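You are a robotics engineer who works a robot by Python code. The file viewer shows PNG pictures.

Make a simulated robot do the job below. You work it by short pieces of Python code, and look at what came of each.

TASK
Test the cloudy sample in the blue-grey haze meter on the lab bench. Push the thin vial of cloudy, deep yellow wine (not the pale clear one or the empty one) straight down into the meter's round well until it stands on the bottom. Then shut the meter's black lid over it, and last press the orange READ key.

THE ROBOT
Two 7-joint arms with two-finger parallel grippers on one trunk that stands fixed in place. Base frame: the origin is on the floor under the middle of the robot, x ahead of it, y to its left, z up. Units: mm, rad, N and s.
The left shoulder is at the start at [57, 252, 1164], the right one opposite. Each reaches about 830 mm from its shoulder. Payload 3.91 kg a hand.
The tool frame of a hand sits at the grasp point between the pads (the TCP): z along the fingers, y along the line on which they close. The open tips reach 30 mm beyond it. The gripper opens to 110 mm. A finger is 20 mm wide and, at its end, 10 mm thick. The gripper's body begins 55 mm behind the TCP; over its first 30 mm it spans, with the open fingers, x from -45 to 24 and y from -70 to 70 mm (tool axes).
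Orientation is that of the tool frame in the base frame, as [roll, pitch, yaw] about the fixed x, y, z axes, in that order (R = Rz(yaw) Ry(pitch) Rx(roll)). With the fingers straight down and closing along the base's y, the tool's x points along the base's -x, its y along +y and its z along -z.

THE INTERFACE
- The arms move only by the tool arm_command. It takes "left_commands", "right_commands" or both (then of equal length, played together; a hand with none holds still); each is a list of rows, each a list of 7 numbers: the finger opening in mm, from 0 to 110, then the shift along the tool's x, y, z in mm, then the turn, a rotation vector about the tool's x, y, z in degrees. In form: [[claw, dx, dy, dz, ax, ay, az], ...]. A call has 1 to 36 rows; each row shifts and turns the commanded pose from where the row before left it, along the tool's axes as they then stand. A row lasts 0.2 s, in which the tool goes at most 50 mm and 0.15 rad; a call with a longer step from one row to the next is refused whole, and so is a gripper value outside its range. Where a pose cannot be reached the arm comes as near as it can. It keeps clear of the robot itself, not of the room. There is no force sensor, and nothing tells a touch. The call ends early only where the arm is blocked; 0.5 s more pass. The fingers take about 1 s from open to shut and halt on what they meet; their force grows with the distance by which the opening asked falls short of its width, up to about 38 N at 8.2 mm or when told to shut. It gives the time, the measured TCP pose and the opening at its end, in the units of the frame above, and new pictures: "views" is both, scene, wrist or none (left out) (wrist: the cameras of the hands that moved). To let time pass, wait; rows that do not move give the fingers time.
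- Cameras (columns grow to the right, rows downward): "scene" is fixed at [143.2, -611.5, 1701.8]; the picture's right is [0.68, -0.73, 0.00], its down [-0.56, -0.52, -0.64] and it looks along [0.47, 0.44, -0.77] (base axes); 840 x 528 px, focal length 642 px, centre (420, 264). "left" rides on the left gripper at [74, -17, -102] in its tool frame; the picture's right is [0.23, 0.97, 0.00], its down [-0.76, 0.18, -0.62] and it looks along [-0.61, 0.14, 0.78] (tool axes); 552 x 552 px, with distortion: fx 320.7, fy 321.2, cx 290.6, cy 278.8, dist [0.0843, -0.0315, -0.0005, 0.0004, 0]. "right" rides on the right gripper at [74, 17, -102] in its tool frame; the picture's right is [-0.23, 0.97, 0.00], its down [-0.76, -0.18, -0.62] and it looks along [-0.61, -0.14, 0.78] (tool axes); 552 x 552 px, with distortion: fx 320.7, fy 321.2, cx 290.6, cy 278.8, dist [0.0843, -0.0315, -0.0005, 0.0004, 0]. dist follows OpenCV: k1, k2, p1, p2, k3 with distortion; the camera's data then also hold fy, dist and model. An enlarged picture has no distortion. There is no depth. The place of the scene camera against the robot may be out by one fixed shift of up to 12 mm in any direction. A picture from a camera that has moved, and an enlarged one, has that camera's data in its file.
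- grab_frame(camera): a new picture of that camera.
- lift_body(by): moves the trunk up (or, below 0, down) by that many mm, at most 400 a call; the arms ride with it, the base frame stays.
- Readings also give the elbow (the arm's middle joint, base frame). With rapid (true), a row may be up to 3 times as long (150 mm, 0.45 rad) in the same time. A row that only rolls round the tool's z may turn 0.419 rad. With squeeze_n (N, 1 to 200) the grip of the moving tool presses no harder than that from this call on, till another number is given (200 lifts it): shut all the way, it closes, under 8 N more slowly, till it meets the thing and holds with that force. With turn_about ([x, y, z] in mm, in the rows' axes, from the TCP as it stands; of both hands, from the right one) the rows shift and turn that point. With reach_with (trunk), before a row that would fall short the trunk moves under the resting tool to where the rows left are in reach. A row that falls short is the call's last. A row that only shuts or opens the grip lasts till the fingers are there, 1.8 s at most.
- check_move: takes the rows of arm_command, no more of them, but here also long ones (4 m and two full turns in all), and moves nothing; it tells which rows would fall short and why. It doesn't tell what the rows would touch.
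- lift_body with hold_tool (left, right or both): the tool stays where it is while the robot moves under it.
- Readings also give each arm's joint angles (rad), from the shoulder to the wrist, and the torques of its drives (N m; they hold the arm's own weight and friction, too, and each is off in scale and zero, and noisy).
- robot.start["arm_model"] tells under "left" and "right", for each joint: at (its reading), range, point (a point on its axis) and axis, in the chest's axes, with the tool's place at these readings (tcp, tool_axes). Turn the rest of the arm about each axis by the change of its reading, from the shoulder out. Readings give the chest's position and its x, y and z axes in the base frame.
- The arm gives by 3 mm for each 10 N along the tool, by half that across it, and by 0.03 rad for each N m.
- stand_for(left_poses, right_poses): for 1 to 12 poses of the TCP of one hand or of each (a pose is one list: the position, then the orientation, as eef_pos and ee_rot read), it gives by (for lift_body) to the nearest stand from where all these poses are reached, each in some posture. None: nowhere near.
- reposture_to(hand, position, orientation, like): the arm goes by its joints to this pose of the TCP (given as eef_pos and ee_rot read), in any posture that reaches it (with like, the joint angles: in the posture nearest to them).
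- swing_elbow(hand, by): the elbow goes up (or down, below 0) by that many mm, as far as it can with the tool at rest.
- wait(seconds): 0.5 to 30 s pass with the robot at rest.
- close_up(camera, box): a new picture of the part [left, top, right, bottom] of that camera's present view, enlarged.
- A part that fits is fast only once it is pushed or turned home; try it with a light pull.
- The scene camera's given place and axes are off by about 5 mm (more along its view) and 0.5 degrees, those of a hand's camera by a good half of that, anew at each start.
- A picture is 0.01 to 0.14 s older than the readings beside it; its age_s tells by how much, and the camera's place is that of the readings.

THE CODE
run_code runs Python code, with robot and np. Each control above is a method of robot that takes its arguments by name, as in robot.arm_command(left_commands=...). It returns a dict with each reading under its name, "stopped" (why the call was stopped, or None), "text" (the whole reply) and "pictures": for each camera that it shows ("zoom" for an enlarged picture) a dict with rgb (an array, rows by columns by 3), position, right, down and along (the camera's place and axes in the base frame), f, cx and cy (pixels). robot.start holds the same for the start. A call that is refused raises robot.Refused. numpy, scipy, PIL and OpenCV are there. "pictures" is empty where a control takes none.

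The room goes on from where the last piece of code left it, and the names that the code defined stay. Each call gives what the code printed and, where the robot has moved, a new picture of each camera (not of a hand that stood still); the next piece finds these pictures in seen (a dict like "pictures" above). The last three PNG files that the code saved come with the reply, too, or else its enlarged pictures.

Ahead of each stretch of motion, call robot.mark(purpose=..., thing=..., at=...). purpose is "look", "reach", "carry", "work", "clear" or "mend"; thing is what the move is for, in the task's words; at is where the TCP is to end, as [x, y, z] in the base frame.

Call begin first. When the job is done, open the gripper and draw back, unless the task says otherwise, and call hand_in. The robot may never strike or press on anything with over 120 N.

Request:
begin()

```text
The code runs in /workdir/runs/start0.
clock: 0.0
left_eef_pos: [363.8, -40.2, 1255.1]
left_ee_rot: [-3.141, 0.0, -3.139]
left_opening: 110.0
left_joint angles: [2.503, 0.072, -1.285, 1.504, -1.054, 1.887, -1.548]
left_joint torques: [15.31, 3.18, 7.5, -1.75, 0.03, 0.2, -0.15]
left_elbow: [343.5, 248.0, 1333.5]
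right_eef_pos: [263.8, -342.0, 1229.8]
right_ee_rot: [3.141, -0.001, -3.141]
right_opening: 109.8
right_joint angles: [0.585, 2.002, 0.579, 2.211, -0.752, 1.831, -2.292]
right_joint torques: [5.58, 7.65, 6.57, -5.76, 0.17, -0.17, 0.08]
right_elbow: [58.4, -545.5, 1320.3]
trunk travel left (down, up): [-425.0, 89.0]
chest position: [38.2, -0.9, 1171.2]
chest axes: [[0.913, 0.0004, -0.4079], [-0.0004, 1.0, 0.0], [0.4079, 0.0002, 0.913]]
at 0 s; pictures: scene, right, left
```

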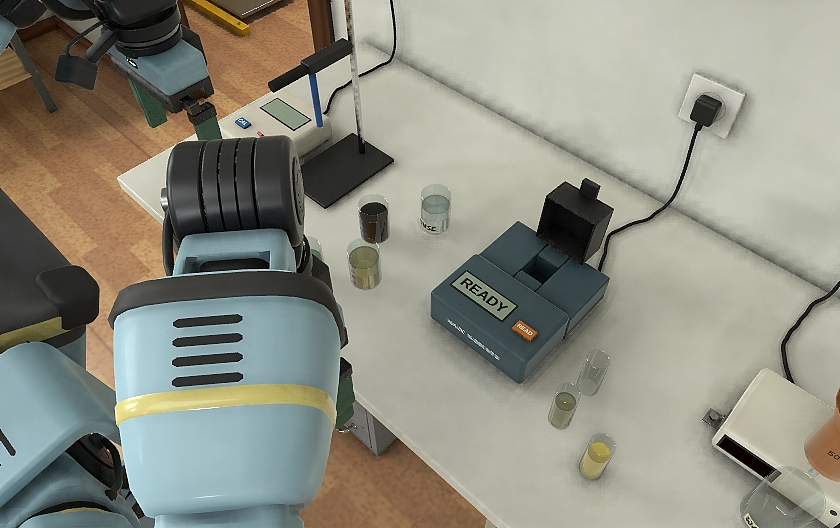

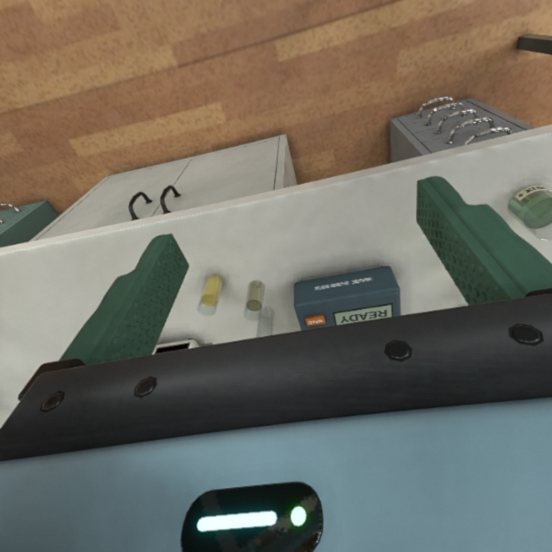

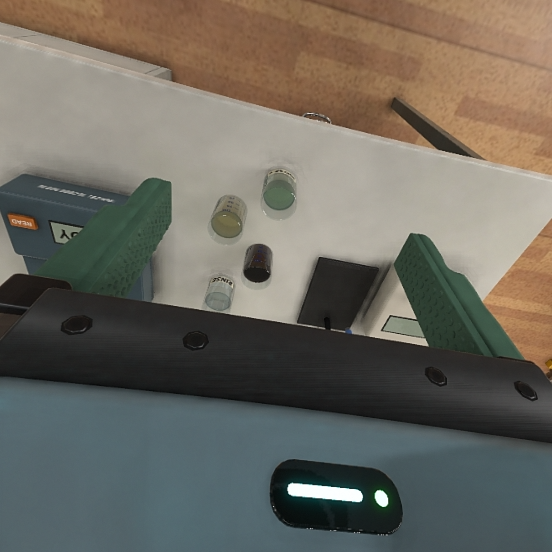

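```python
import numpy as np
from PIL import Image
print(robot.start.keys())
for k,v in robot.start['pictures'].items():
    print(k,{a:b for a,b in v.items() if a!='rgb'})
print(robot.start['arm_model'])
z1=robot.close_up(camera='scene',box=[420,160,640,390])
z2=robot.close_up(camera='scene',box=[520,335,660,490])
z3=robot.close_up(camera='right',box=[180,240,410,360])
for z in (z1,z2,z3):
    print({a:b for a,b in z['pictures']['zoom'].items() if a!='rgb'}, z['pictures']['zoom']['rgb'].shape)
```

```text
dict_keys(['stopped', 'text', 'clock', 'left_eef_pos', 'left_ee_rot', 'left_opening', 'left_joint angles', 'left_joint torques', 'left_elbow', 'right_eef_pos', 'right_ee_rot', 'right_opening', 'right_joint angles', 'right_joint torques', 'right_elbow', 'trunk travel left (down, up)', 'chest position', 'chest axes', 'pictures', 'arm_model'])
scene {'position': array([ 143.2, -611.5, 1701.8]), 'right': array([ 0.6814, -0.7319,  0.    ]), 'down': array([-0.5611, -0.5223, -0.6422]), 'along': array([ 0.4701,  0.4376, -0.7665]), 'f': 641.6, 'cx': 420.0, 'cy': 264.0, 'age_s': 0.09}
right {'position': array([ 189.9, -325.6, 1332.1]), 'right': array([ 2.252e-01,  9.743e-01, -9.000e-04]), 'down': array([ 0.7625, -0.1757,  0.6227]), 'along': array([ 0.6065, -0.141 , -0.7825]), 'f': 320.7, 'cx': 290.6, 'cy': 278.8, 'fy': 321.2, 'dist': array([ 0.0843, -0.0315, -0.0005,  0.0004,  0.    ]), 'model': 'radial', 'age_s': 0.021}
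left {'position': array([ 289.3,  -57.6, 1356.3]), 'right': array([-0.2293,  0.9733,  0.    ]), 'down': array([0.7617, 0.1794, 0.6225]), 'along': array([ 0.6059,  0.1427, -0.7826]), 'f': 320.7, 'cx': 290.6, 'cy': 278.8, 'fy': 321.2, 'dist': array([ 0.0843, -0.0315, -0.0005,  0.0004,  0.    ]), 'model': 'radial', 'age_s': 0.044}
{'left': {'at': [2.50367, 0.07138, -1.28509, 1.50465, -1.05383, 1.8867, -1.54811], 'range': [[-1.15192, 2.96706], [-0.40143, 2.56563], [-2.56563, 2.56563], [0.03491, 2.51327], [-2.86234, 2.86234], [-2.00713, 2.00713], [-3.00197, 3.00197]], 'point': [[20.0, 182.0, 0.0], [20.0, 252.0, 0.0], [79.3, 259.1, 80.0], [212.1, 247.0, 273.3], [215.9, 157.7, 324.0], [185.4, -40.8, 381.5], [207.9, -40.8, 331.3]], 'axis': [[0.0, -1.0, 0.0], [-0.8033, 0.0, 0.5956], [-0.594, -0.0714, -0.8013], [0.7827, -0.2812, -0.5552], [0.146, 0.9502, -0.2754], [0.9128, -0.0221, 0.4077], [-0.4078, 0.0002, 0.9131]], 'slides': [False, False, False, False, False, False, False], 'tcp': [262.9, -40.9, 208.0], 'tool_axes': [[-0.9131, -0.0006, -0.4078], [-0.0004, 1.0, -0.0005], [0.4078, -0.0002, -0.9131]]}, 'right': {'at': [0.58416, 2.00189, 0.5791, 2.21133, -0.75294, 1.83015, -2.29162], 'range': [[-1.15192, 2.96706], [-0.40143, 2.56563], [-2.56563, 2.56563], [0.03491, 2.51327], [-2.86234, 2.86234], [-2.00713, 2.00713], [-3.00197, 3.00197]], 'point': [[20.0, -182.0, 0.0], [20.0, -252.0, 0.0], [-3.0, -342.7, 34.8], [-44.0, -547.5, 142.3], [5.0, -493.9, 215.0], [104.8, -342.1, 318.2], [127.3, -342.1, 268.0]], 'axis': [[0.0, -1.0, 0.0], [-0.8342, 0.0, -0.5515], [-0.2304, -0.9085, 0.3485], [-0.8759, 0.3497, 0.3325], [0.4776, 0.7263, 0.4943], [-0.6861, 0.6598, -0.3066], [0.4079, -0.0001, -0.913]], 'slides': [False, False, False, False, False, False, False], 'tcp': [182.3, -342.1, 144.8], 'tool_axes':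 [[-0.913, -0.0002, -0.4079], [-0.0002, 1.0, -0.0002], [0.4079, -0.0001, -0.913]]}}
{'position': array([ 143.2, -611.5, 1701.8]), 'right': array([ 0.6814, -0.7319,  0.    ]), 'down': array([-0.5611, -0.5223, -0.6422]), 'along': array([ 0.4701,  0.4376, -0.7665]), 'f': 1472.8, 'cx': 167.5, 'cy': 238.7, 'age_s': 0.09} (528, 840, 3)
{'position': array([ 143.2, -611.5, 1701.8]), 'right': array([ 0.6814, -0.7319,  0.    ]), 'down': array([-0.5611, -0.5223, -0.6422]), 'along': array([ 0.4701,  0.4376, -0.7665]), 'f': 2185.5, 'cx': -159.1, 'cy': -241.9, 'age_s': 0.09} (528, 840, 3)
{'position': array([ 189.9, -325.6, 1332.1]), 'right': array([ 2.252e-01,  9.743e-01, -9.000e-04]), 'down': array([ 0.7625, -0.1757,  0.6227]), 'along': array([ 0.6065, -0.141 , -0.7825]), 'f': 777.8, 'cx': 265.6, 'cy': 225.0, 'age_s': 0.021} (552, 552, 3)
at 0 s; pictures: 002_zoom.png, 003_zoom.png, 004_zoom.png
```

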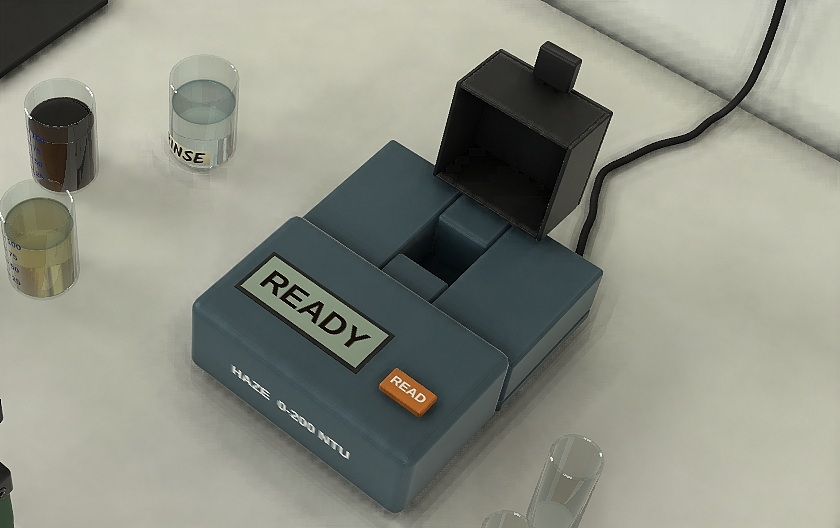

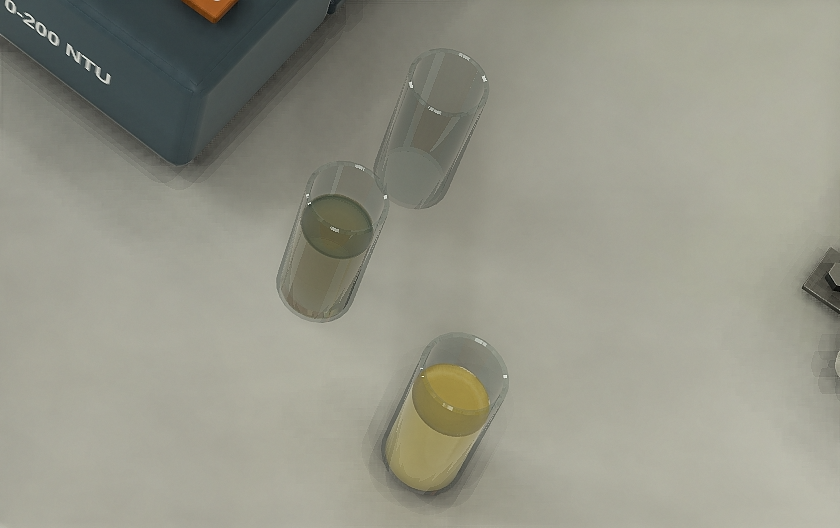

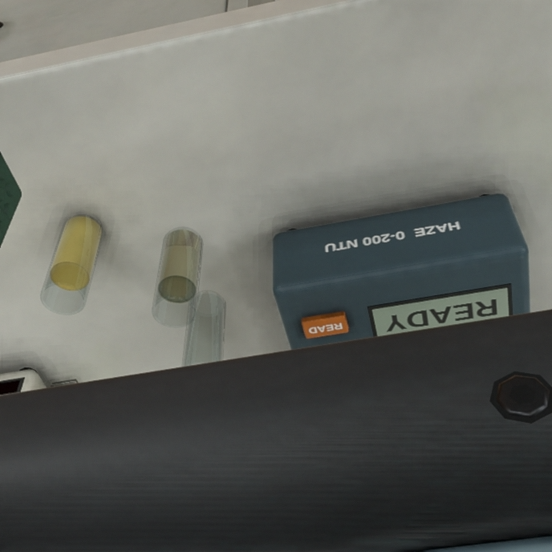

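```python
z4=robot.close_up(camera='scene',box=[490,225,600,310])
z5=robot.close_up(camera='scene',box=[520,170,640,275])
z6=robot.close_up(camera='left',box=[0,160,160,320])
for z in (z4,z5,z6):
    print({a:b for a,b in z['pictures']['zoom'].items() if a!='rgb'}, z['pictures']['zoom']['rgb'].shape)
```

```text
{'position': array([ 143.2, -611.5, 1701.8]), 'right': array([ 0.6814, -0.7319,  0.    ]), 'down': array([-0.5611, -0.5223, -0.6422]), 'along': array([ 0.4701,  0.4376, -0.7665]), 'f': 3985.3, 'cx': -356.5, 'cy': 242.3, 'age_s': 0.09} (528, 840, 3)
{'position': array([ 143.2, -611.5, 1701.8]), 'right': array([ 0.6814, -0.7319,  0.    ]), 'down': array([-0.5611, -0.5223, -0.6422]), 'along': array([ 0.4701,  0.4376, -0.7665]), 'f': 3226.2, 'cx': -384.6, 'cy': 472.7, 'age_s': 0.09} (528, 840, 3)
{'position': array([ 289.3,  -57.6, 1356.3]), 'right': array([-0.2293,  0.9733,  0.    ]), 'down': array([0.7617, 0.1794, 0.6225]), 'along': array([ 0.6059,  0.1427, -0.7826]), 'f': 1130.0, 'cx': 983.8, 'cy': 408.9, 'age_s': 0.044} (552, 552, 3)
at 0 s; pictures: 005_zoom.png, 006_zoom.png, 007_zoom.png
```

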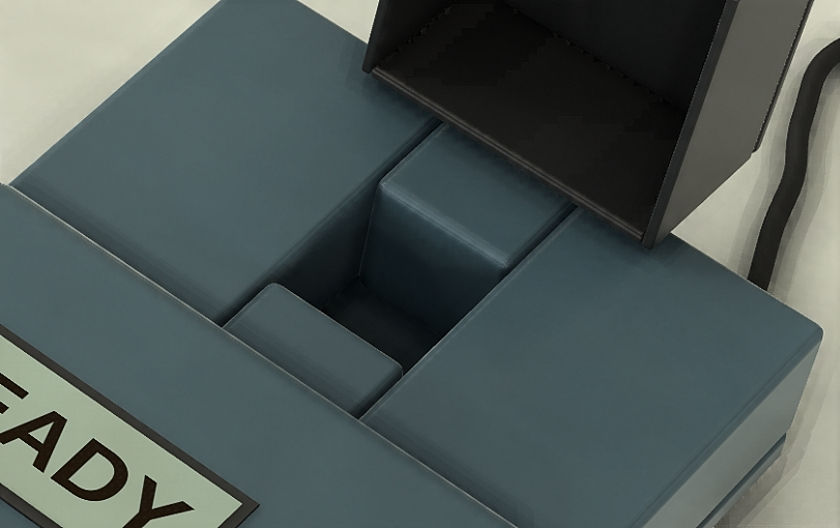

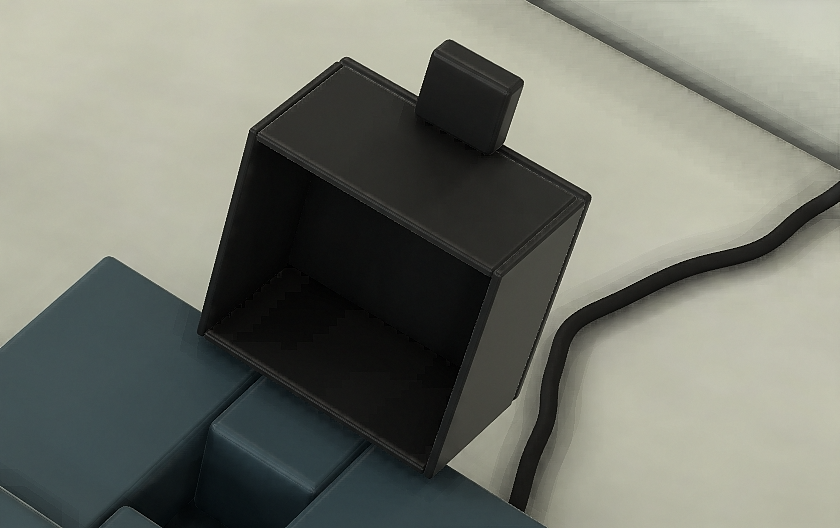

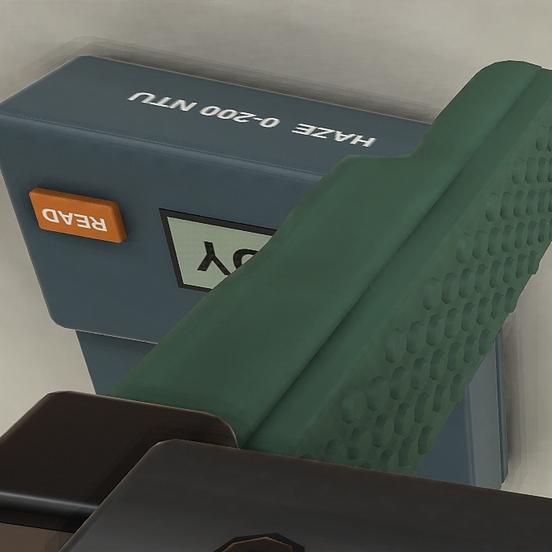

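```python
import cv2
from scipy.spatial.transform import Rotation as Rot
np.set_printoptions(precision=1,suppress=True)
def P(z): return z['pictures']['zoom']
def ray(c,u,v):
    if 'dist' in c and c.get('dist') is not None:
        K=np.array([[c['f'],0,c['cx']],[0,c.get('fy',c['f']),c['cy']],[0,0,1]])
        x,y=cv2.undistortPoints(np.array([[[u,v]]],float),K,np.array(c['dist'],float))[0,0]
    else:
        x=(u-c['cx'])/c['f']; y=(v-c['cy'])/c.get('fy',c['f'])
    d=x*np.array(c['right'])+y*np.array(c['down'])+np.array(c['along'])
    return np.array(c['position'],float),d/np.linalg.norm(d)
def tri(*obs):
    A=np.zeros((3,3));b=np.zeros(3);rs=[]
    for c,u,v in obs:
        o,d=ray(c,u,v);M=np.eye(3)-np.outer(d,d);A+=M;b+=M@o;rs.append((o,M))
    p=np.linalg.solve(A,b)
    return p,np.array([np.linalg.norm(M@(p-o)) for o,M in rs])
def atz(c,u,v,z):
    o,d=ray(c,u,v);return o+d*(z-o[2])/d[2]
def proj(c,p):
    q=np.array(p,float)-c['position'];x=q@c['right'];y=q@c['down'];w=q@c['along']
    if 'dist' in c and c.get('dist') is not None:
        K=np.array([[c['f'],0,c['cx']],[0,c.get('fy',c['f']),c['cy']],[0,0,1]])
        return cv2.projectPoints(np.array([[x,y,w]]),np.zeros(3),np.zeros(3),K,np.array(c['dist'],float))[0].ravel()
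    return np.array([c['f']*x/w+c['cx'],c.get('fy',c['f'])*y/w+c['cy']])
print('key',tri((P(z1),408,389),(P(z3),325,328),(P(z6),74,219)))
print('key SR',tri((P(z1),408,389),(P(z3),325,328)))
print('key RL',tri((P(z6),74,219),(P(z3),325,328)))
print('key SL',tri((P(z1),408,389),(P(z6),74,219)))
print('disp corner',tri((P(z1),357,374),(P(z3),368,306),(P(z6),160,208)))
print('disp corner2',tri((P(z1),236,286),(P(z3),511,283)))
print('yellow liquid top',tri((P(z2),451,400),(P(z3),70,276)))
print('yellow top',tri((P(z2),464,371),(P(z3),63,297)))
print('yellow bottom',tri((P(z2),420,461),(P(z3),83,229)))
print('pale liquid top',tri((P(z2),337,226),(P(z3),177,289)))
print('pale top',tri((P(z2),346,196),(P(z3),174,310)))
print('pale bottom',tri((P(z2),315,289),(P(z3),183,241)))
```

```text
key (array([ 609.1, -374.7,  937.5]), array([13.7,  7.8,  6. ]))
key SR (array([ 621.1, -372.6,  927.4]), array([10.3, 10.3]))
key RL (array([ 604.5, -377.2,  932.8]), array([0.9, 0.9]))
key SL (array([ 609.4, -372.8,  943.7]), array([9.7, 9.7]))
disp corner (array([ 599.8, -341.9,  931.6]), array([13.8,  7.6,  6.4]))
disp corner2 (array([ 623.4, -230. ,  907.6]), array([9.4, 9.4]))
yellow liquid top (array([ 542.4, -549.7,  911.4]), array([10.4, 10.4]))
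yellow top (array([ 542.2, -549.5,  934.9]), array([11.2, 11.2]))
yellow bottom (array([ 540.6, -549.7,  858. ]), array([10., 10.]))
pale liquid top (array([ 575.1, -477.1,  908.7]), array([10.6, 10.6]))
pale top (array([ 574.9, -476.7,  931.9]), array([11.1, 11.1]))
pale bottom (array([ 574.8, -477.1,  853.3]), array([11.1, 11.1]))
at 0 s; pictures: none, as the robot has not moved
```

```python
z7=robot.close_up(camera='scene',box=[220,70,420,220])
z8=robot.close_up(camera='left',box=[280,230,440,350])
z9=robot.close_up(camera='scene',box=[100,40,260,170])
for z in (z7,z8,z9):
    print({a:b for a,b in z['pictures']['zoom'].items() if a!='rgb'}, z['pictures']['zoom']['rgb'].shape)
```

```text
{'position': array([ 143.2, -611.5, 1701.8]), 'right': array([ 0.7, -0.7,  0. ]), 'down': array([-0.6, -0.5, -0.6]), 'along': array([ 0.5,  0.4, -0.8]), 'f': 2258.3, 'cx': 772.0, 'cy': 682.9, 'age_s': 0.09} (528, 840, 3)
{'position': array([ 289.3,  -57.6, 1356.3]), 'right': array([-0.2,  1. ,  0. ]), 'down': array([0.8, 0.2, 0.6]), 'along': array([ 0.6,  0.1, -0.8]), 'f': 1123.6, 'cx': 37.1, 'cy': 236.9, 'age_s': 0.044} (552, 552, 3)
{'position': array([ 143.2, -611.5, 1701.8]), 'right': array([ 0.7, -0.7,  0. ]), 'down': array([-0.6, -0.5, -0.6]), 'along': array([ 0.5,  0.4, -0.8]), 'f': 2605.8, 'cx': 1394.8, 'cy': 909.8, 'age_s': 0.09} (528, 840, 3)
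at 0 s; pictures: 008_zoom.png, 009_zoom.png, 010_zoom.png
```

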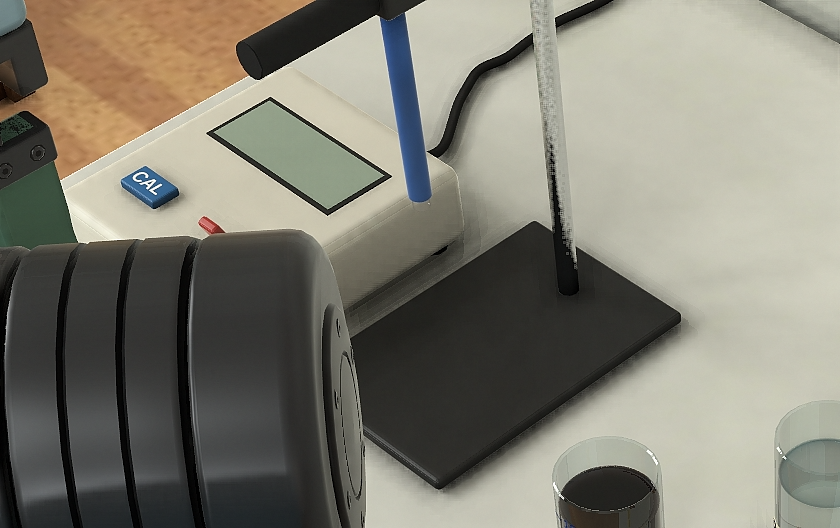

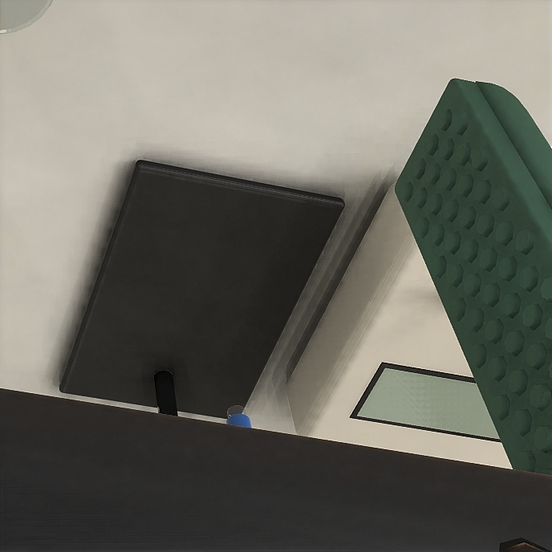

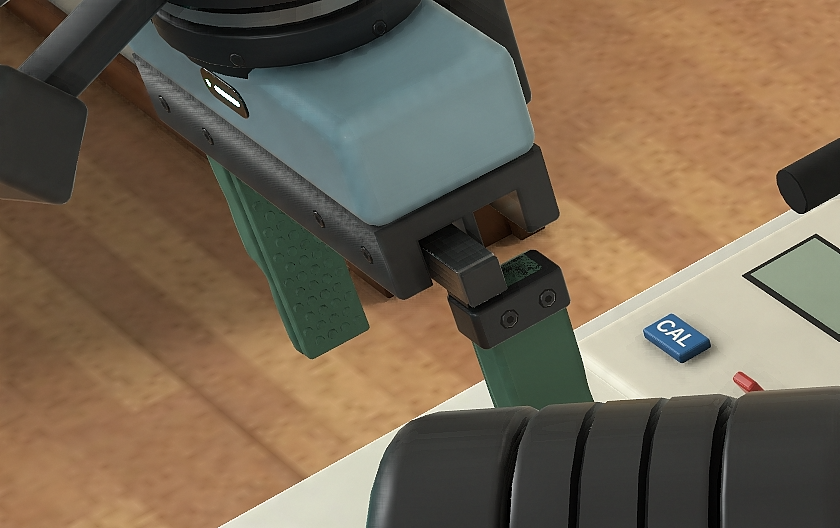

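```python
z10=robot.close_up(camera='scene',box=[425,260,565,390])
z11=robot.close_up(camera='right',box=[290,245,405,345])
z12=robot.close_up(camera='left',box=[0,165,100,265])
for z in (z10,z11,z12):
    print({a:b for a,b in z['pictures']['zoom'].items() if a!='rgb'}, z['pictures']['zoom']['rgb'].shape)
```

```text
{'position': array([ 143.2, -611.5, 1701.8]), 'right': array([ 0.7, -0.7,  0. ]), 'down': array([-0.6, -0.5, -0.6]), 'along': array([ 0.5,  0.4, -0.8]), 'f': 2605.8, 'cx': 115.4, 'cy': 16.2, 'age_s': 0.09} (528, 840, 3)
{'position': array([ 189.9, -325.6, 1332.1]), 'right': array([ 0.2,  1. , -0. ]), 'down': array([ 0.8, -0.2,  0.6]), 'along': array([ 0.6, -0.1, -0.8]), 'f': 1555.5, 'cx': 2.6, 'cy': 197.8, 'age_s': 0.021} (552, 552, 3)
{'position': array([ 289.3,  -57.6, 1356.3]), 'right': array([-0.2,  1. ,  0. ]), 'down': array([0.8, 0.2, 0.6]), 'along': array([ 0.6,  0.1, -0.8]), 'f': 1825.0, 'cx': 1588.9, 'cy': 626.3, 'age_s': 0.044} (552, 552, 3)
at 0 s; pictures: 011_zoom.png, 012_zoom.png, 013_zoom.png
```

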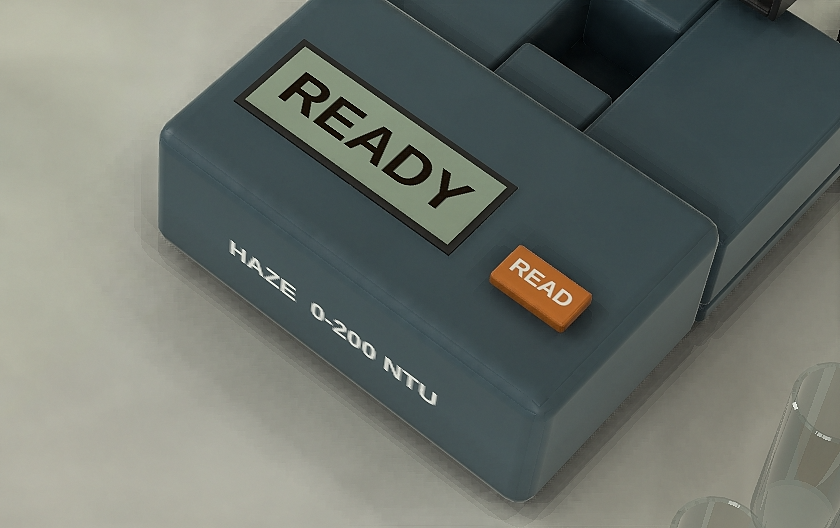

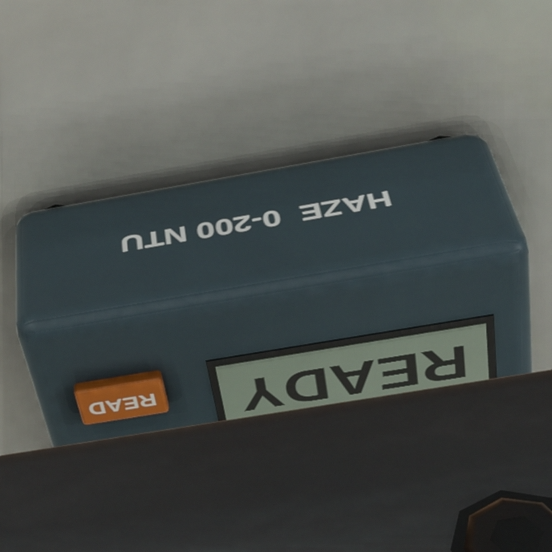

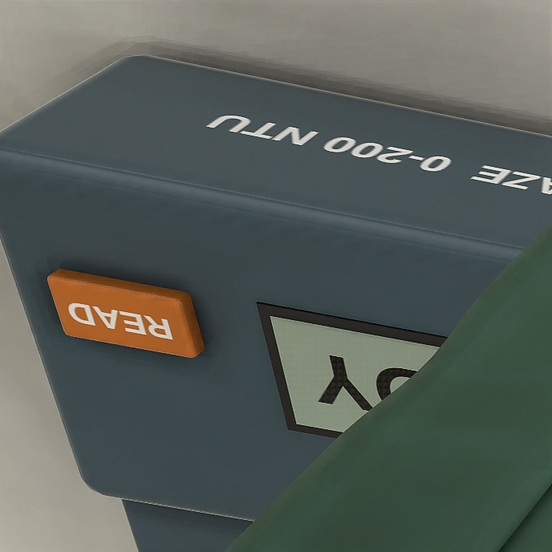

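```python
from scipy.optimize import least_squares
def corr(c,x):
    R=Rot.from_rotvec(x[3:6]).as_matrix()
    d=dict(c);d['position']=np.array(c['position'])+x[:3]
    for k in('right','down','along'): d[k]=R@np.array(c[k])
    return d
pts={
'key':[('S',P(z10),541,283),('R',P(z11),123,404),('L',P(z12),120,321)],
'dFR':[('S',P(z10),448,255),('R',P(z11),205,361),('L',P(z12),256,302)],
'dFL':[('S',P(z10),233,100),('R',P(z11),494,314)],
'dBR':[('S',P(z10),518,187),('L',P(z12),289,430)],
'U':[('S',P(z10),430,397),('R',P(z11),132,243),('L',P(z12),229,123)],
'H':[('S',P(z10),237,250),('R',P(z11),380,199)],
'pFR':[('S',P(z7),328,215),('L',P(z8),382,362)],
'pBR':[('S',P(z7),392,176),('L',P(z8),349,418)],
'rod':[('S',P(z7),569,289),('L',P(z8),164,376)],
'yl':[('S',P(z2),451,400),('R',P(z3),70,276)],
'pl':[('S',P(z2),337,226),('R',P(z3),177,289)],
}
names=list(pts)
p0=np.array([tri(*[o[1:] for o in pts[n]])[0] for n in names])
tips=[((353.8,14.8,1225.1),(306,360)),((373.8,14.8,1225.1),(371,328))]
for p,uv in tips: print(proj(P(z9),p),uv)
def res(x):
    cs={'S':x[:6],'R':x[6:12],'L':x[12:18]};X=x[18:].reshape(-1,3);r=[]
    for n,p in zip(names,X):
        for k,c,u,v in pts[n]:
            r+=list((proj(corr(c,cs[k]),p)-[u,v])/1.5)
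    for p,uv in tips: r+=list((proj(corr(P(z9),cs['S']),p)-uv)/8)
    r+=list(x[:3]/8)+list(x[3:6]/0.007)+list(x[6:9]/2.5)+list(x[9:12]/0.005)+list(x[12:15]/2.5)+list(x[15:18]/0.005)
    i=names.index
    r+=[(X[i('dFR')][2]-X[i('dFL')][2])/0.3,(X[i('dFR')][2]-X[i('dBR')][2])/0.3,(X[i('U')][2]-X[i('H')][2])/0.5,(X[i('pFR')][2]-X[i('pBR')][2])/0.5]
    return np.array(r)
s=least_squares(res,np.r_[np.zeros(18),p0.ravel()],x_scale='jac')
x=s.x;print(s.cost);print(res(x))
for k,i in(('S',0),('R',6),('L',12)):print(k,x[i:i+3],np.degrees(x[i+3:i+6]).round(2).tolist())
for n,p in zip(names,x[18:].reshape(-1,3)):print(n,p)
xS,xR,xL=x[:6],x[6:12],x[12:18]
```

```text
[283.7 418.8] (306, 360)
[345.1 385.9] (371, 328)
4.082575903355321
[ 0.2 -0.3  0.1 -0.2 -0.  -0.2  0.3  0.4  0.5 -0.3 -0.1  0.2 -0.3 -0.2
 -0.3  0.1 -0.2  0.1 -0.1  0.2 -0.1 -0.7 -0.8 -0.1  0.2 -0.2  0.   0.5
  0.3  0.3 -0.3  0.2 -0.2  0.4  0.2 -0.1  0.2 -0.3 -0.   0.   0.   0.
 -0.   0.1  0.1  0.1 -0.   0.2  0.2  0.3  0.3  0.  -0.2 -0.1 -1.1 -0.4
 -0.7 -0.6  1.2  0.5  0.5 -0.   0.1 -0.1 -0.4  0.1  0.   0.1  0.2  0.4
 -0.2 -0.4  0.1  0.  -0.  -0.1]
S [-8.5 -3.2 -5.4] [-0.25, 0.47, 0.2]
R [ 1.2 -0.   0.1] [-0.04, -0.11, 0.04]
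L [0.  0.2 0.4] [0.11, -0.06, -0.12]
key [ 604.  -376.   935.1]
dFR [ 593.6 -343.6  930.3]
dFL [ 593.6 -241.6  930.3]
dBR [ 634.  -343.3  930.3]
U [ 563.7 -363.4  893.9]
H [ 563.6 -272.   893.9]
pFR [682.8 234.3 906.9]
pBR [729.4 234.4 906.9]
rod [767.1 136.9 858.7]
yl [ 533.2 -551.5  911.7]
pl [ 563.3 -479.   911.8]
at 0 s; pictures: none, as the robot has not moved
```

```python
S=lambda z: corr(P(z),xS)
Rr=lambda z: corr(P(z),xR)
Ll=lambda z: corr(P(z),xL)
print('yellow top',tri((S(z2),464,371),(Rr(z3),63,297)))
print('yellow bottom',tri((S(z2),420,461),(Rr(z3),83,229)))
print('pale top',tri((S(z2),346,196),(Rr(z3),174,310)))
print('pale bottom',tri((S(z2),315,289),(Rr(z3),183,241)))
print('empty bottom',atz(S(z2),412,178,853), atz(S(z2),448,81,934))
def atx(c,u,v,x):
    o,d=ray(c,u,v);return o+d*(x-o[0])/d[0]
def aty(c,u,v,y):
    o,d=ray(c,u,v);return o+d*(y-o[1])/d[1]
print('front corner top',tri((S(z10),541,410),(Rr(z11),23,327)))
print('front corner top L',tri((S(z10),166,131),(Rr(z11),523,246)))
print('front corner bottom R',tri((S(z10),520,500),(Rr(z11),20,213),(Ll(z12),135,56)))
for zz in (900,905,910,915,920):
    print(zz,'deck BL',atz(S(z1),392,140,zz),'BR',atz(S(z1),603,270,zz))
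    print('   well',[atz(S(z4),u,v,zz) for u,v in((381,181),(507,265),(403,369),(274,283))])
```

```text
yellow top (array([ 532.9, -551.2,  935.1]), array([1.1, 1.1]))
yellow bottom (array([ 531.7, -551.9,  857.7]), array([0.5, 0.5]))
pale top (array([ 562.9, -478.6,  934.9]), array([1., 1.]))
pale bottom (array([ 563.6, -479.4,  855.8]), array([0.4, 0.4]))
empty bottom [ 636.6 -479.1  853. ] [ 635.1 -478.1  934. ]
front corner top (array([ 567.6, -404.9,  925.8]), array([0.7, 0.7]))
front corner top L (array([ 570.6, -229.3,  922.7]), array([0.2, 0.2]))
front corner bottom R (array([ 567.4, -405.1,  862.4]), array([1.5, 1.4, 0.1]))
900 deck BL [ 794.  -222.1  900. ] BR [ 795.5 -403.2  900. ]
   well [array([ 758.5, -292.3,  900. ]), array([ 757.6, -332.9,  900. ]), array([ 711.9, -333.5,  900. ]), array([ 712. , -292.7,  900. ])]
905 deck BL [ 789.9 -224.6  905. ] BR [ 791.3 -404.5  905. ]
   well [array([ 754.6, -294.3,  905. ]), array([ 753.7, -334.7,  905. ]), array([ 708.3, -335.2,  905. ]), array([ 708.3, -294.7,  905. ])]
910 deck BL [ 785.8 -227.   910. ] BR [ 787.2 -405.9  910. ]
   well [array([ 750.6, -296.3,  910. ]), array([ 749.8, -336.4,  910. ]), array([ 704.7, -337. ,  910. ]), array([ 704.7, -296.8,  910. ])]
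915 deck BL [ 781.6 -229.5  915. ] BR [ 783.  -407.2  915. ]
   well [array([ 746.7, -298.3,  915. ]), array([ 745.9, -338.2,  915. ]), array([ 701.1, -338.8,  915. ]), array([ 701.1, -298.8,  915. ])]
920 deck BL [ 777.5 -231.9  920. ] BR [ 778.9 -408.5  920. ]
   well [array([ 742.8, -300.4,  920. ]), array([ 742., -340.,  920.]), array([ 697.4, -340.5,  920. ]), array([ 697.5, -300.8,  920. ])]
at 0 s; pictures: none, as the robot has not moved
```

```python
print('well floor', atx(S(z4),360,277,748.5), aty(S(z4),360,277,-296.5))
print('lid hinge corners z=911', atz(S(z5),200,334,911), atz(S(z5),431,477,911))
for yy in (-356,-358,-360,-362):
    print(yy,'R side',[aty(S(z5),u,v,yy) for u,v in((431,477),(499,276),(591,198),(516,400))])
    y2=-634-yy
    print(y2,'L side',[aty(S(z5),u,v,y2) for u,v in((200,334),(251,129),(344,58))])
for w in (10,12,14):
    print(w,'tab R',[aty(S(z5),u,v,-317-w) for u,v in((491,154),(510,95),(524,81),(504,143))],'tab L',[aty(S(z5),u,v,-317+w) for u,v in((415,111),(433,53),(447,39))])
def Rtool(th,yaw=0):
    th=np.radians(th)
    R=np.array([[-np.cos(th),0,np.sin(th)],[0,1,0],[-np.sin(th),0,-np.cos(th)]])
    return Rot.from_euler('z',yaw,degrees=True).as_matrix()@R
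def pose(p,R): return [float(v) for v in p]+[float(v) for v in Rot.from_matrix(R).as_euler('xyz')]
for th in (0,15,25,35):
    r=robot.stand_for(right_poses=[pose((533,-551,930),Rtool(th)),pose((727,-317,1010),Rtool(th)),pose((727,-317,945),Rtool(th)),pose((830,-317,1020),Rtool(th)),pose((604,-376,960),Rtool(th))])
    print(th,r['text'])
```

```text
well floor [ 748.5 -297.4  873.3] [ 750.2 -296.5  871.1]
lid hinge corners z=911 [ 778.  -270.9  911. ] [ 778.7 -360.3  911. ]
-356 R side [array([ 789.5, -356. ,  897.8]), array([ 794.8, -356. ,  988. ]), array([ 848.2, -356. ,  981.2]), array([ 840.8, -356. ,  892.1])]
-278 L side [array([ 764.8, -278. ,  927.1]), array([ 770.2, -278. , 1014.6]), array([ 819.8, -278. , 1009.5])]
-358 R side [array([ 784.5, -358. ,  904. ]), array([ 789.7, -358. ,  993.5]), array([ 842.7, -358. ,  986.7]), array([ 835.3, -358. ,  898.3])]
-276 L side [array([ 768.5, -276. ,  922.6]), array([ 774. , -276. , 1010.6]), array([ 823.9, -276. , 1005.4])]
-360 R side [array([ 779.4, -360. ,  910.2]), array([ 784.6, -360. ,  998.9]), array([ 837.2, -360. ,  992.3]), array([ 829.8, -360. ,  904.5])]
-274 L side [array([ 772.3, -274. ,  918. ]), array([ 777.7, -274. , 1006.5]), array([ 828. , -274. , 1001.3])]
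-362 R side [array([ 774.4, -362. ,  916.4]), array([ 779.4, -362. , 1004.4]), array([ 831.7, -362. ,  997.8]), array([ 824.4, -362. ,  910.8])]
-272 L side [array([ 776. , -272. ,  913.4]), array([ 781.5, -272. , 1002.5]), array([ 832. , -272. ,  997.2])]
10 tab R [array([ 833.2, -327. ,  991.5]), array([ 834.5, -327. , 1015.6]), array([ 841.9, -327. , 1016.2]), array([ 840.6, -327. ,  990.9])] tab L [array([ 815.8, -307. , 1009. ]), array([ 817.7, -307. , 1031.6]), array([ 824.8, -307. , 1032.4])]
12 tab R [array([ 828.3, -329. ,  996.4]), array([ 829.7, -329. , 1020.3]), array([ 837. , -329. , 1020.9]), array([ 835.7, -329. ,  995.8])] tab L [array([ 820.2, -305. , 1004.5]), array([ 822.1, -305. , 1027.3]), array([ 829.3, -305. , 1028.1])]
14 tab R [array([ 823.5, -331. , 1001.3]), array([ 824.8, -331. , 1025. ]), array([ 832.1, -331. , 1025.7]), array([ 830.8, -331. , 1000.7])] tab L [array([ 824.6, -303. , 1000. ]), array([ 826.6, -303. , 1022.9]), array([ 833.8, -303. , 1023.8])]
0 by: None
15 by: None
25 by: None
35 by: None
at 0 s; pictures: scene
```

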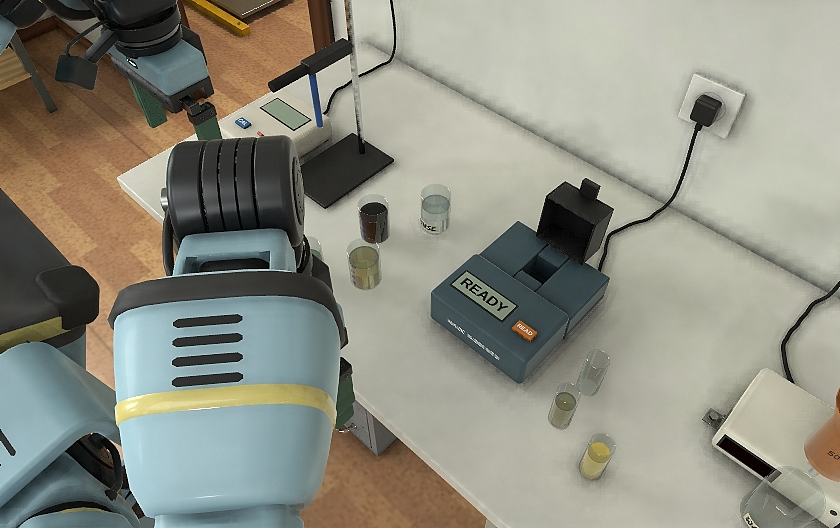

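```python
for name,p in (('vial',(533,-551,925)),('above',(727,-317,1010)),('well',(727,-317,945)),('tab',(815,-317,1025)),('tab2',(830,-317,1030)),('key',(604,-376,960))):
    out=[]
    for th in (0,15,25,35,45,55,65):
        r=robot.stand_for(right_poses=[pose(p,Rtool(th))])
        out.append((th,r.get('by')))
    print(name,out)
print(r.keys())
```

```text
vial [(0, -100.0), (15, -100.0), (25, 0.0), (35, 0.0), (45, 0.0), (55, 0.0), (65, 0.0)]
above [(0, None), (15, None), (25, -100.0), (35, -100.0), (45, -100.0), (55, -100.0), (65, 0.0)]
well [(0, None), (15, -100.0), (25, -100.0), (35, -100.0), (45, -200.0), (55, -100.0), (65, -100.0)]
tab [(0, None), (15, None), (25, None), (35, None), (45, None), (55, -100.0), (65, -100.0)]
tab2 [(0, None), (15, None), (25, None), (35, None), (45, None), (55, -100.0), (65, -100.0)]
key [(0, -100.0), (15, 0.0), (25, 0.0), (35, 0.0), (45, 0.0), (55, 0.0), (65, 0.0)]
dict_keys(['stopped', 'text', 'by', 'pictures'])
at 0 s; pictures: scene
```

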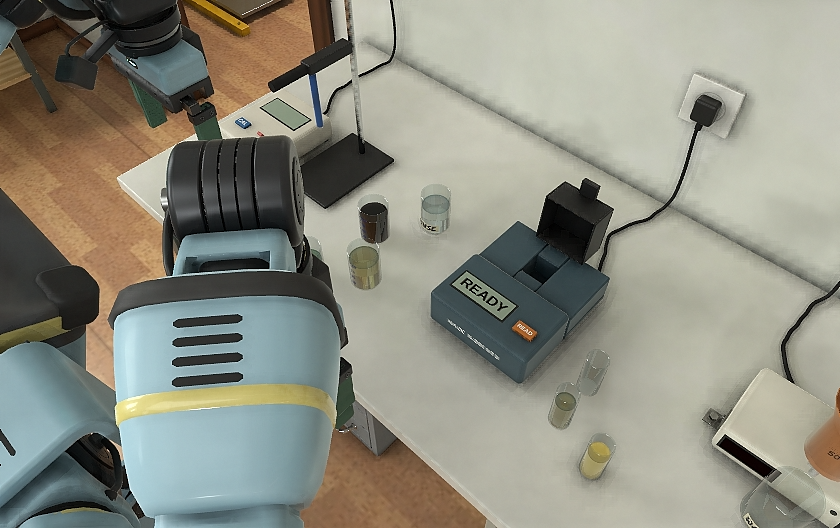

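```python
np.set_printoptions(precision=2,suppress=True)
AM=robot.start['arm_model']['right']
q0=np.array(AM['at']);RG=np.array(AM['range']);PT=np.array(AM['point']);AX=np.array(AM['axis']);AX/=np.linalg.norm(AX,axis=1)[:,None]
TA=np.array(AM['tool_axes']).T
def fk(q,chest):
    cp,cR=chest
    R=np.eye(3);t=np.zeros(3);js=[]
    for i in range(7):
        js.append(cp+cR@(R@PT[i]+t))
        Ri=Rot.from_rotvec(AX[i]*(q[i]-q0[i])).as_matrix()
        t=R@(PT[i]-Ri@PT[i])+t;R=R@Ri
    return cp+cR@(R@np.array(AM['tcp'])+t),cR@R@TA,np.array(js)
def chest_of(r): return np.array(r['chest position']),np.array(r['chest axes']).T
ch0=chest_of(robot.start)
p,R,js=fk(q0,ch0);print(p,R,js)
def ik(p,R,chest,qi,w=0.3):
    def f(q):
        pp,RR,_=fk(q,chest)
        return np.r_[pp-p,200*Rot.from_matrix(RR@R.T).as_rotvec(),w*(q-qi)]
    s=least_squares(f,np.clip(qi,RG[:,0]+1e-3,RG[:,1]-1e-3),bounds=(RG[:,0],RG[:,1]))
    return s.x,np.linalg.norm(s.fun[:6])
for name,p in (('vial',(533,-551,925)),('above',(727,-317,1010)),('well',(727,-317,945)),('tab',(815,-317,1025)),('key',(604,-376,960))):
    for th in (0,15,30,45,60):
        q,e=ik(np.array(p,float),Rtool(th),ch0,q0)
        js=fk(q,ch0)[2]
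        print(name,th,q,round(e,1),'elbow',js[3].round(),'d',np.linalg.norm(js[5]-js[1]).round())
```

```text
[ 263.84 -342.9  1229.04] [[-1. -0.  0.]
 [-0.  1. -0.]
 [-0. -0. -1.]] [[  56.53 -182.89 1163.04]
 [  56.56 -252.89 1163.04]
 [  49.79 -343.59 1204.2 ]
 [  56.29 -548.39 1319.07]
 [ 130.66 -494.75 1365.46]
 [ 263.81 -342.89 1418.97]
 [ 263.88 -342.9  1363.96]]
vial 0 [-1.15  2.    1.42  1.25 -1.55  1.41 -3.  ] 10.2 elbow [ 222. -543. 1158.] d 555.0
vial 15 [ 1.56  1.27 -1.17  1.42 -1.73  1.28 -3.  ] 0.0 elbow [ 176. -562. 1122.] d 524.0
vial 30 [ 0.82  1.22 -0.3   1.6  -1.96  1.17 -3.  ] 0.0 elbow [ 131. -562. 1061.] d 490.0
vial 45 [ 0.46  1.26 -0.06  1.71 -2.03  0.82 -2.93] 0.0 elbow [  91. -569. 1062.] d 465.0
vial 60 [ 0.24  1.11  0.17  1.76 -2.17  0.58 -2.97] 0.0 elbow [  60. -554. 1017.] d 455.0
above 0 [-1.1   2.57  1.57  0.91 -1.57  1.43 -2.8 ] 56.9 elbow [ 352. -409. 1179.] d 601.0
above 15 [-1.11  2.57  1.57  0.95 -1.66  1.29 -2.76] 22.5 elbow [ 352. -409. 1176.] d 597.0
above 30 [-0.88  2.57  1.05  1.09 -1.45  0.89 -2.62] 0.0 elbow [ 343. -412. 1227.] d 579.0
above 45 [-0.71  2.57  0.69  1.33 -1.73  0.49 -2.15] 0.0 elbow [ 328. -418. 1267.] d 540.0
above 60 [-0.89  2.39  0.98  1.48 -2.52  0.58 -1.66] 0.0 elbow [ 312. -462. 1214.] d 513.0
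well 0 [-1.15  2.57  1.46  0.92 -1.52  1.29 -2.8 ] 57.2 elbow [ 352. -409. 1159.] d 601.0
well 15 [-1.15  2.57  1.43  0.95 -1.6   1.14 -2.74] 23.6 elbow [ 352. -409. 1159.] d 596.0
well 30 [-1.01  2.57  1.09  1.07 -1.55  0.81 -2.58] 0.0 elbow [ 349. -412. 1190.] d 581.0
well 45 [-0.86  2.56  0.74  1.3  -1.95  0.45 -1.99] 0.0 elbow [ 340. -418. 1225.] d 546.0
well 60 [-1.07  2.4   1.05  1.42 -2.72  0.56 -1.55] 0.0 elbow [ 320. -458. 1170.] d 525.0
tab 0 [-1.1   2.57  1.57  0.87 -1.6   1.22 -2.84] 120.6 elbow [ 352. -409. 1179.] d 606.0
tab 15 [-1.11  2.57  1.57  0.89 -1.67  1.08 -2.81] 87.1 elbow [ 352. -409. 1174.] d 604.0
tab 30 [-1.14  2.57  1.57  0.91 -1.78  0.93 -2.75] 55.5 elbow [ 352. -409. 1167.] d 601.0
tab 45 [-1.15  2.57  1.53  0.94 -1.91  0.74 -2.62] 27.2 elbow [ 352. -409. 1161.] d 598.0
tab 60 [-1.15  2.57  1.41  0.98 -2.19  0.52 -2.3 ] 5.7 elbow [ 352. -409. 1158.] d 594.0
key 0 [-0.71  2.52  0.64  1.21 -0.95  1.14 -2.86] 0.0 elbow [ 322. -431. 1262.] d 561.0
key 15 [-0.6   2.41  0.59  1.48 -1.19  0.84 -2.65] 0.0 elbow [ 290. -462. 1277.] d 514.0
key 30 [-0.55  2.3   0.56  1.69 -1.65  0.62 -2.28] 0.0 elbow [ 264. -490. 1274.] d 470.0
key 45 [-0.68  2.12  0.73  1.84 -2.29  0.63 -1.87] 0.0 elbow [ 236. -527. 1229.] d 437.0
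key 60 [-0.96  1.98  1.    1.92 -2.86  0.68 -1.57] 0.0 elbow [ 214. -548. 1177.] d 417.0
at 0 s; pictures: none, as the robot has not moved
```

```python
rng=np.random.default_rng(0)
def ikm(p,R,chest,n=12):
    out=[]
    for k in range(n):
        qi=RG[:,0]+rng.random(7)*(RG[:,1]-RG[:,0])
        def f(q):
            pp,RR,_=fk(q,chest)
            m=np.minimum(q-RG[:,0],RG[:,1]-q)
            return np.r_[pp-p,200*Rot.from_matrix(RR@R.T).as_rotvec(),1.0*np.maximum(0,0.6-m)]
        s=least_squares(f,qi,bounds=(RG[:,0],RG[:,1]),max_nfev=40)
        if np.linalg.norm(s.fun[:6])<1:
            m=np.minimum(s.x-RG[:,0],RG[:,1]-s.x).min()
            out.append((m,s.x))
    out.sort(key=lambda a:-a[0]);return out
import time;t=time.time()
for name,p in (('vial',(533,-551,925)),('well',(727,-317,945)),('tab',(815,-317,1025))):
    for th in (30,45,60):
        o=ikm(np.array(p,float),Rtool(th),ch0,8)
        print(name,th)
        for m,q in o[:3]: print('    ',round(m,2),q,fk(q,ch0)[2][3].round())
print(time.time()-t)
```

```text
vial 30
     0.4 [ 2.22 -0.    2.05  1.6  -1.22 -1.12 -1.75] [ 384. -279. 1224.]
     0.22 [-0.32  2.35 -0.19  1.6  -0.15  0.19  2.48] [ 233. -494. 1313.]
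     0.17 [ 2.5   0.21  2.4   1.6  -1.51 -0.75 -1.84] [ 348. -343. 1299.]
vial 45
     0.8 [ 0.5   0.98  0.18  1.71  0.98 -1.09  0.02] [ 100. -532.  984.]
     0.8 [ 0.61  1.42 -0.37  1.71  1.18 -0.66  0.32] [  96. -580. 1110.]
     0.41 [2.17 0.01 2.08 1.71 2.28 1.25 1.15] [ 386. -281. 1209.]
vial 60
     0.75 [ 0.32  0.92  0.27  1.76  0.96 -0.75 -0.02] [  66. -523.  967.]
     0.75 [ 0.17  1.33  0.03  1.76  0.88 -0.39  0.48] [  67. -577. 1081.]
     0.6 [ 1.95  1.55 -1.97  1.76  0.4  -0.22  1.19] [  91. -585. 1150.]
well 30
     0.14 [ 2.28 -0.23  2.42  1.07  1.29  0.67  2.34] [ 378. -195. 1235.]
     0.06 [ 2.15 -0.34  2.09  1.07  1.6   0.85  2.3 ] [ 377. -167. 1198.]
     0.01 [-1.03  2.56  1.12  1.07  1.57 -0.83  0.57] [ 349. -413. 1186.]
well 45
     1.02 [ 1.57  0.69 -1.1   1.3   0.78 -0.99  0.63] [ 312. -444. 1063.]
     0.87 [ 1.91  0.74 -1.69  1.3   0.98 -0.77  0.86] [ 322. -454. 1137.]
     0.79 [ 1.27  0.42 -0.42  1.3   0.44 -1.22  0.26] [ 307. -378.  980.]
well 60
     0.78 [ 1.89  0.79 -1.78  1.42  0.46 -0.63  1.34] [ 309. -469. 1130.]
     0.27 [ 1.12 -0.13  0.37  1.42  0.01 -1.05 -0.39] [ 292. -220.  928.]
     0.18 [ 1.86  0.79 -1.75  1.42 -2.68  0.64 -1.82] [ 308. -470. 1125.]
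tab 30
tab 45
     0.59 [ 1.88  0.38 -1.2   0.62  1.06 -0.91  0.26] [ 375. -352. 1138.]
     0.56 [ 1.69  0.16 -0.17  0.62  0.24 -1.1  -0.04] [ 380. -300. 1093.]
     0.52 [ 1.68  0.12 -0.05  0.62  0.15 -1.11 -0.08] [ 381. -292. 1092.]
tab 60
     0.9 [ 1.83  0.55 -1.37  0.93  0.84 -0.64  0.65] [ 353. -400. 1121.]
     0.86 [ 1.63  0.46 -0.86  0.93  0.62 -0.78  0.41] [ 352. -380. 1073.]
     0.81 [ 2.    0.55 -1.75  0.93  0.99 -0.52  0.82] [ 356. -401. 1160.]
9.101508617401123
at 0 s; pictures: none, as the robot has not moved
```

```python
from scipy.spatial.transform import Slerp
def cur(r): return np.array(r['right_eef_pos'],float),Rot.from_euler('xyz',r['right_ee_rot']).as_matrix()
def rows_from(p,R,seq):
    rows=[]
    for pp,RR,g in seq:
        d=R.T@(np.array(pp)-p);a=np.degrees(Rot.from_matrix(R.T@RR).as_rotvec())
        rows.append([float(g)]+[float(v) for v in d]+[float(v) for v in a]);p=np.array(pp,float);R=RR
    return rows
TH=35;GZ=12
def tcp_for(G,R,gz=GZ): return np.array(G,float)-gz*R[:,2]
p_,R_=cur(robot.start)
for yaw in (0,-15,-30):
    Rv=Rtool(TH,yaw);Rw=Rtool(TH,0)
    g=tcp_for((532.5,-551.5,920),Rv)
    seq=[(g-80*Rv[:,2],Rv,64),(g,Rv,64),(g+[0,0,120],Rv,64),(tcp_for((727,-317,1020),Rw),Rw,64),(tcp_for((727,-317,940),Rw),Rw,64),((700,-317,1040),Rtool(45),64),((808,-317,1034),Rtool(55),64),((720,-317,1040),Rtool(55),64),((650,-317,976),Rtool(55),64),((590,-376,1000),Rtool(20),64),((595,-376,962),Rtool(20),64)]
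    r=robot.check_move(right_commands=rows_from(p_,R_,seq));print(yaw,r['text'])
    q=np.array([1.2,1.3,-0.9,1.6,-1.9,0.9,-2.7])
    for pp,RR,_ in seq:
        q,e=ik(np.array(pp,float),RR,ch0,q);print('   ',q,round(e,1),fk(q,ch0)[2][3].round())
```

```text
0 every row is in reach
    [ 1.24  1.66 -0.9   1.85 -1.69  0.88 -2.87] 0.0 [  66. -586. 1180.]
    [ 1.21  1.46 -0.94  1.67 -1.82  0.83 -2.88] 0.0 [ 113. -581. 1132.]
    [ 1.41  1.47 -0.81  1.69 -1.73  1.16 -2.93] 0.0 [ 115. -582. 1150.]
    [ 1.75  0.64 -1.06  1.22 -2.17  1.3  -2.65] 0.0 [ 334. -432. 1111.]
    [ 1.63  0.64 -1.09  1.21 -2.22  1.16 -2.63] 0.0 [ 326. -431. 1076.]
    [ 1.67  0.77 -1.03  1.48 -2.29  1.2  -2.51] 0.0 [ 306. -465. 1096.]
    [ 1.74  0.5  -1.05  0.93 -2.35  0.84 -2.7 ] 0.0 [ 355. -390. 1103.]
    [ 1.62  0.77 -1.03  1.49 -2.45  1.03 -2.44] 0.0 [ 302. -466. 1084.]
    [ 1.42  0.93 -1.03  1.78 -2.6   1.02 -2.23] 0.0 [ 250. -503. 1056.]
    [ 1.6   0.95 -0.96  1.62 -1.97  1.56 -2.6 ] 0.0 [ 259. -510. 1097.]
    [ 1.54  0.95 -0.98  1.6  -2.01  1.48 -2.61] 0.0 [ 257. -508. 1084.]
-15 every row is in reach
    [ 1.24  1.61 -0.87  1.95 -1.96  1.03 -2.41] 0.0 [  78. -586. 1170.]
    [ 1.2   1.43 -0.92  1.74 -2.07  0.95 -2.45] 0.0 [ 120. -579. 1125.]
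    [ 1.4   1.43 -0.79  1.76 -1.93  1.26 -2.57] 0.0 [ 124. -580. 1144.]
    [ 1.74  0.64 -1.02  1.22 -2.19  1.31 -2.66] 0.0 [ 335. -430. 1107.]
    [ 1.61  0.63 -1.05  1.21 -2.24  1.17 -2.64] 0.0 [ 325. -429. 1072.]
    [ 1.65  0.76 -1.    1.48 -2.3   1.22 -2.52] 0.0 [ 307. -463. 1092.]
    [ 1.73  0.5  -1.02  0.93 -2.37  0.85 -2.71] 0.0 [ 355. -389. 1100.]
    [ 1.6   0.76 -0.99  1.49 -2.46  1.04 -2.45] 0.0 [ 302. -464. 1079.]
    [ 1.39  0.92 -1.    1.78 -2.6   1.03 -2.25] 0.0 [ 249. -502. 1051.]
    [ 1.57  0.95 -0.92  1.62 -1.99  1.58 -2.61] 0.0 [ 260. -509. 1093.]
    [ 1.51  0.94 -0.95  1.6  -2.03  1.5  -2.61] 0.0 [ 257. -507. 1079.]
-30 right hand would fall short: row 7 (row 7: joint 1, 2 at its end (1 is at the shoulder); short by 7.0 mm and 0.017 rad; another posture of the arm reaches the last pose; with reach_with the robot looks for a place from which the rows are in reach)
    [ 1.26  1.5  -0.84  1.99 -2.14  1.27 -2.07] 0.0 [ 105. -583. 1147.]
    [ 1.21  1.36 -0.9   1.77 -2.25  1.14 -2.13] 0.0 [ 135. -574. 1111.]
    [ 1.42  1.36 -0.78  1.79 -2.1   1.42 -2.27] 0.0 [ 143. -574. 1133.]
    [ 1.72  0.63 -0.98  1.22 -2.21  1.33 -2.68] 0.0 [ 335. -427. 1103.]
    [ 1.59  0.63 -1.01  1.21 -2.26  1.19 -2.65] 0.0 [ 325. -427. 1067.]
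    [ 1.63  0.74 -0.96  1.48 -2.32  1.24 -2.54] 0.0 [ 307. -460. 1086.]
    [ 1.72  0.49 -0.98  0.93 -2.39  0.86 -2.73] 0.0 [ 355. -387. 1096.]
    [ 1.57  0.75 -0.95  1.49 -2.47  1.06 -2.47] 0.0 [ 302. -461. 1073.]
    [ 1.36  0.9  -0.95  1.78 -2.61  1.04 -2.27] 0.0 [ 249. -499. 1045.]
    [ 1.55  0.93 -0.89  1.62 -2.01  1.6  -2.62] 0.0 [ 260. -507. 1088.]
    [ 1.49  0.93 -0.91  1.6  -2.04  1.52 -2.62] 0.0 [ 257. -505. 1074.]
at 0 s; pictures: scene
```

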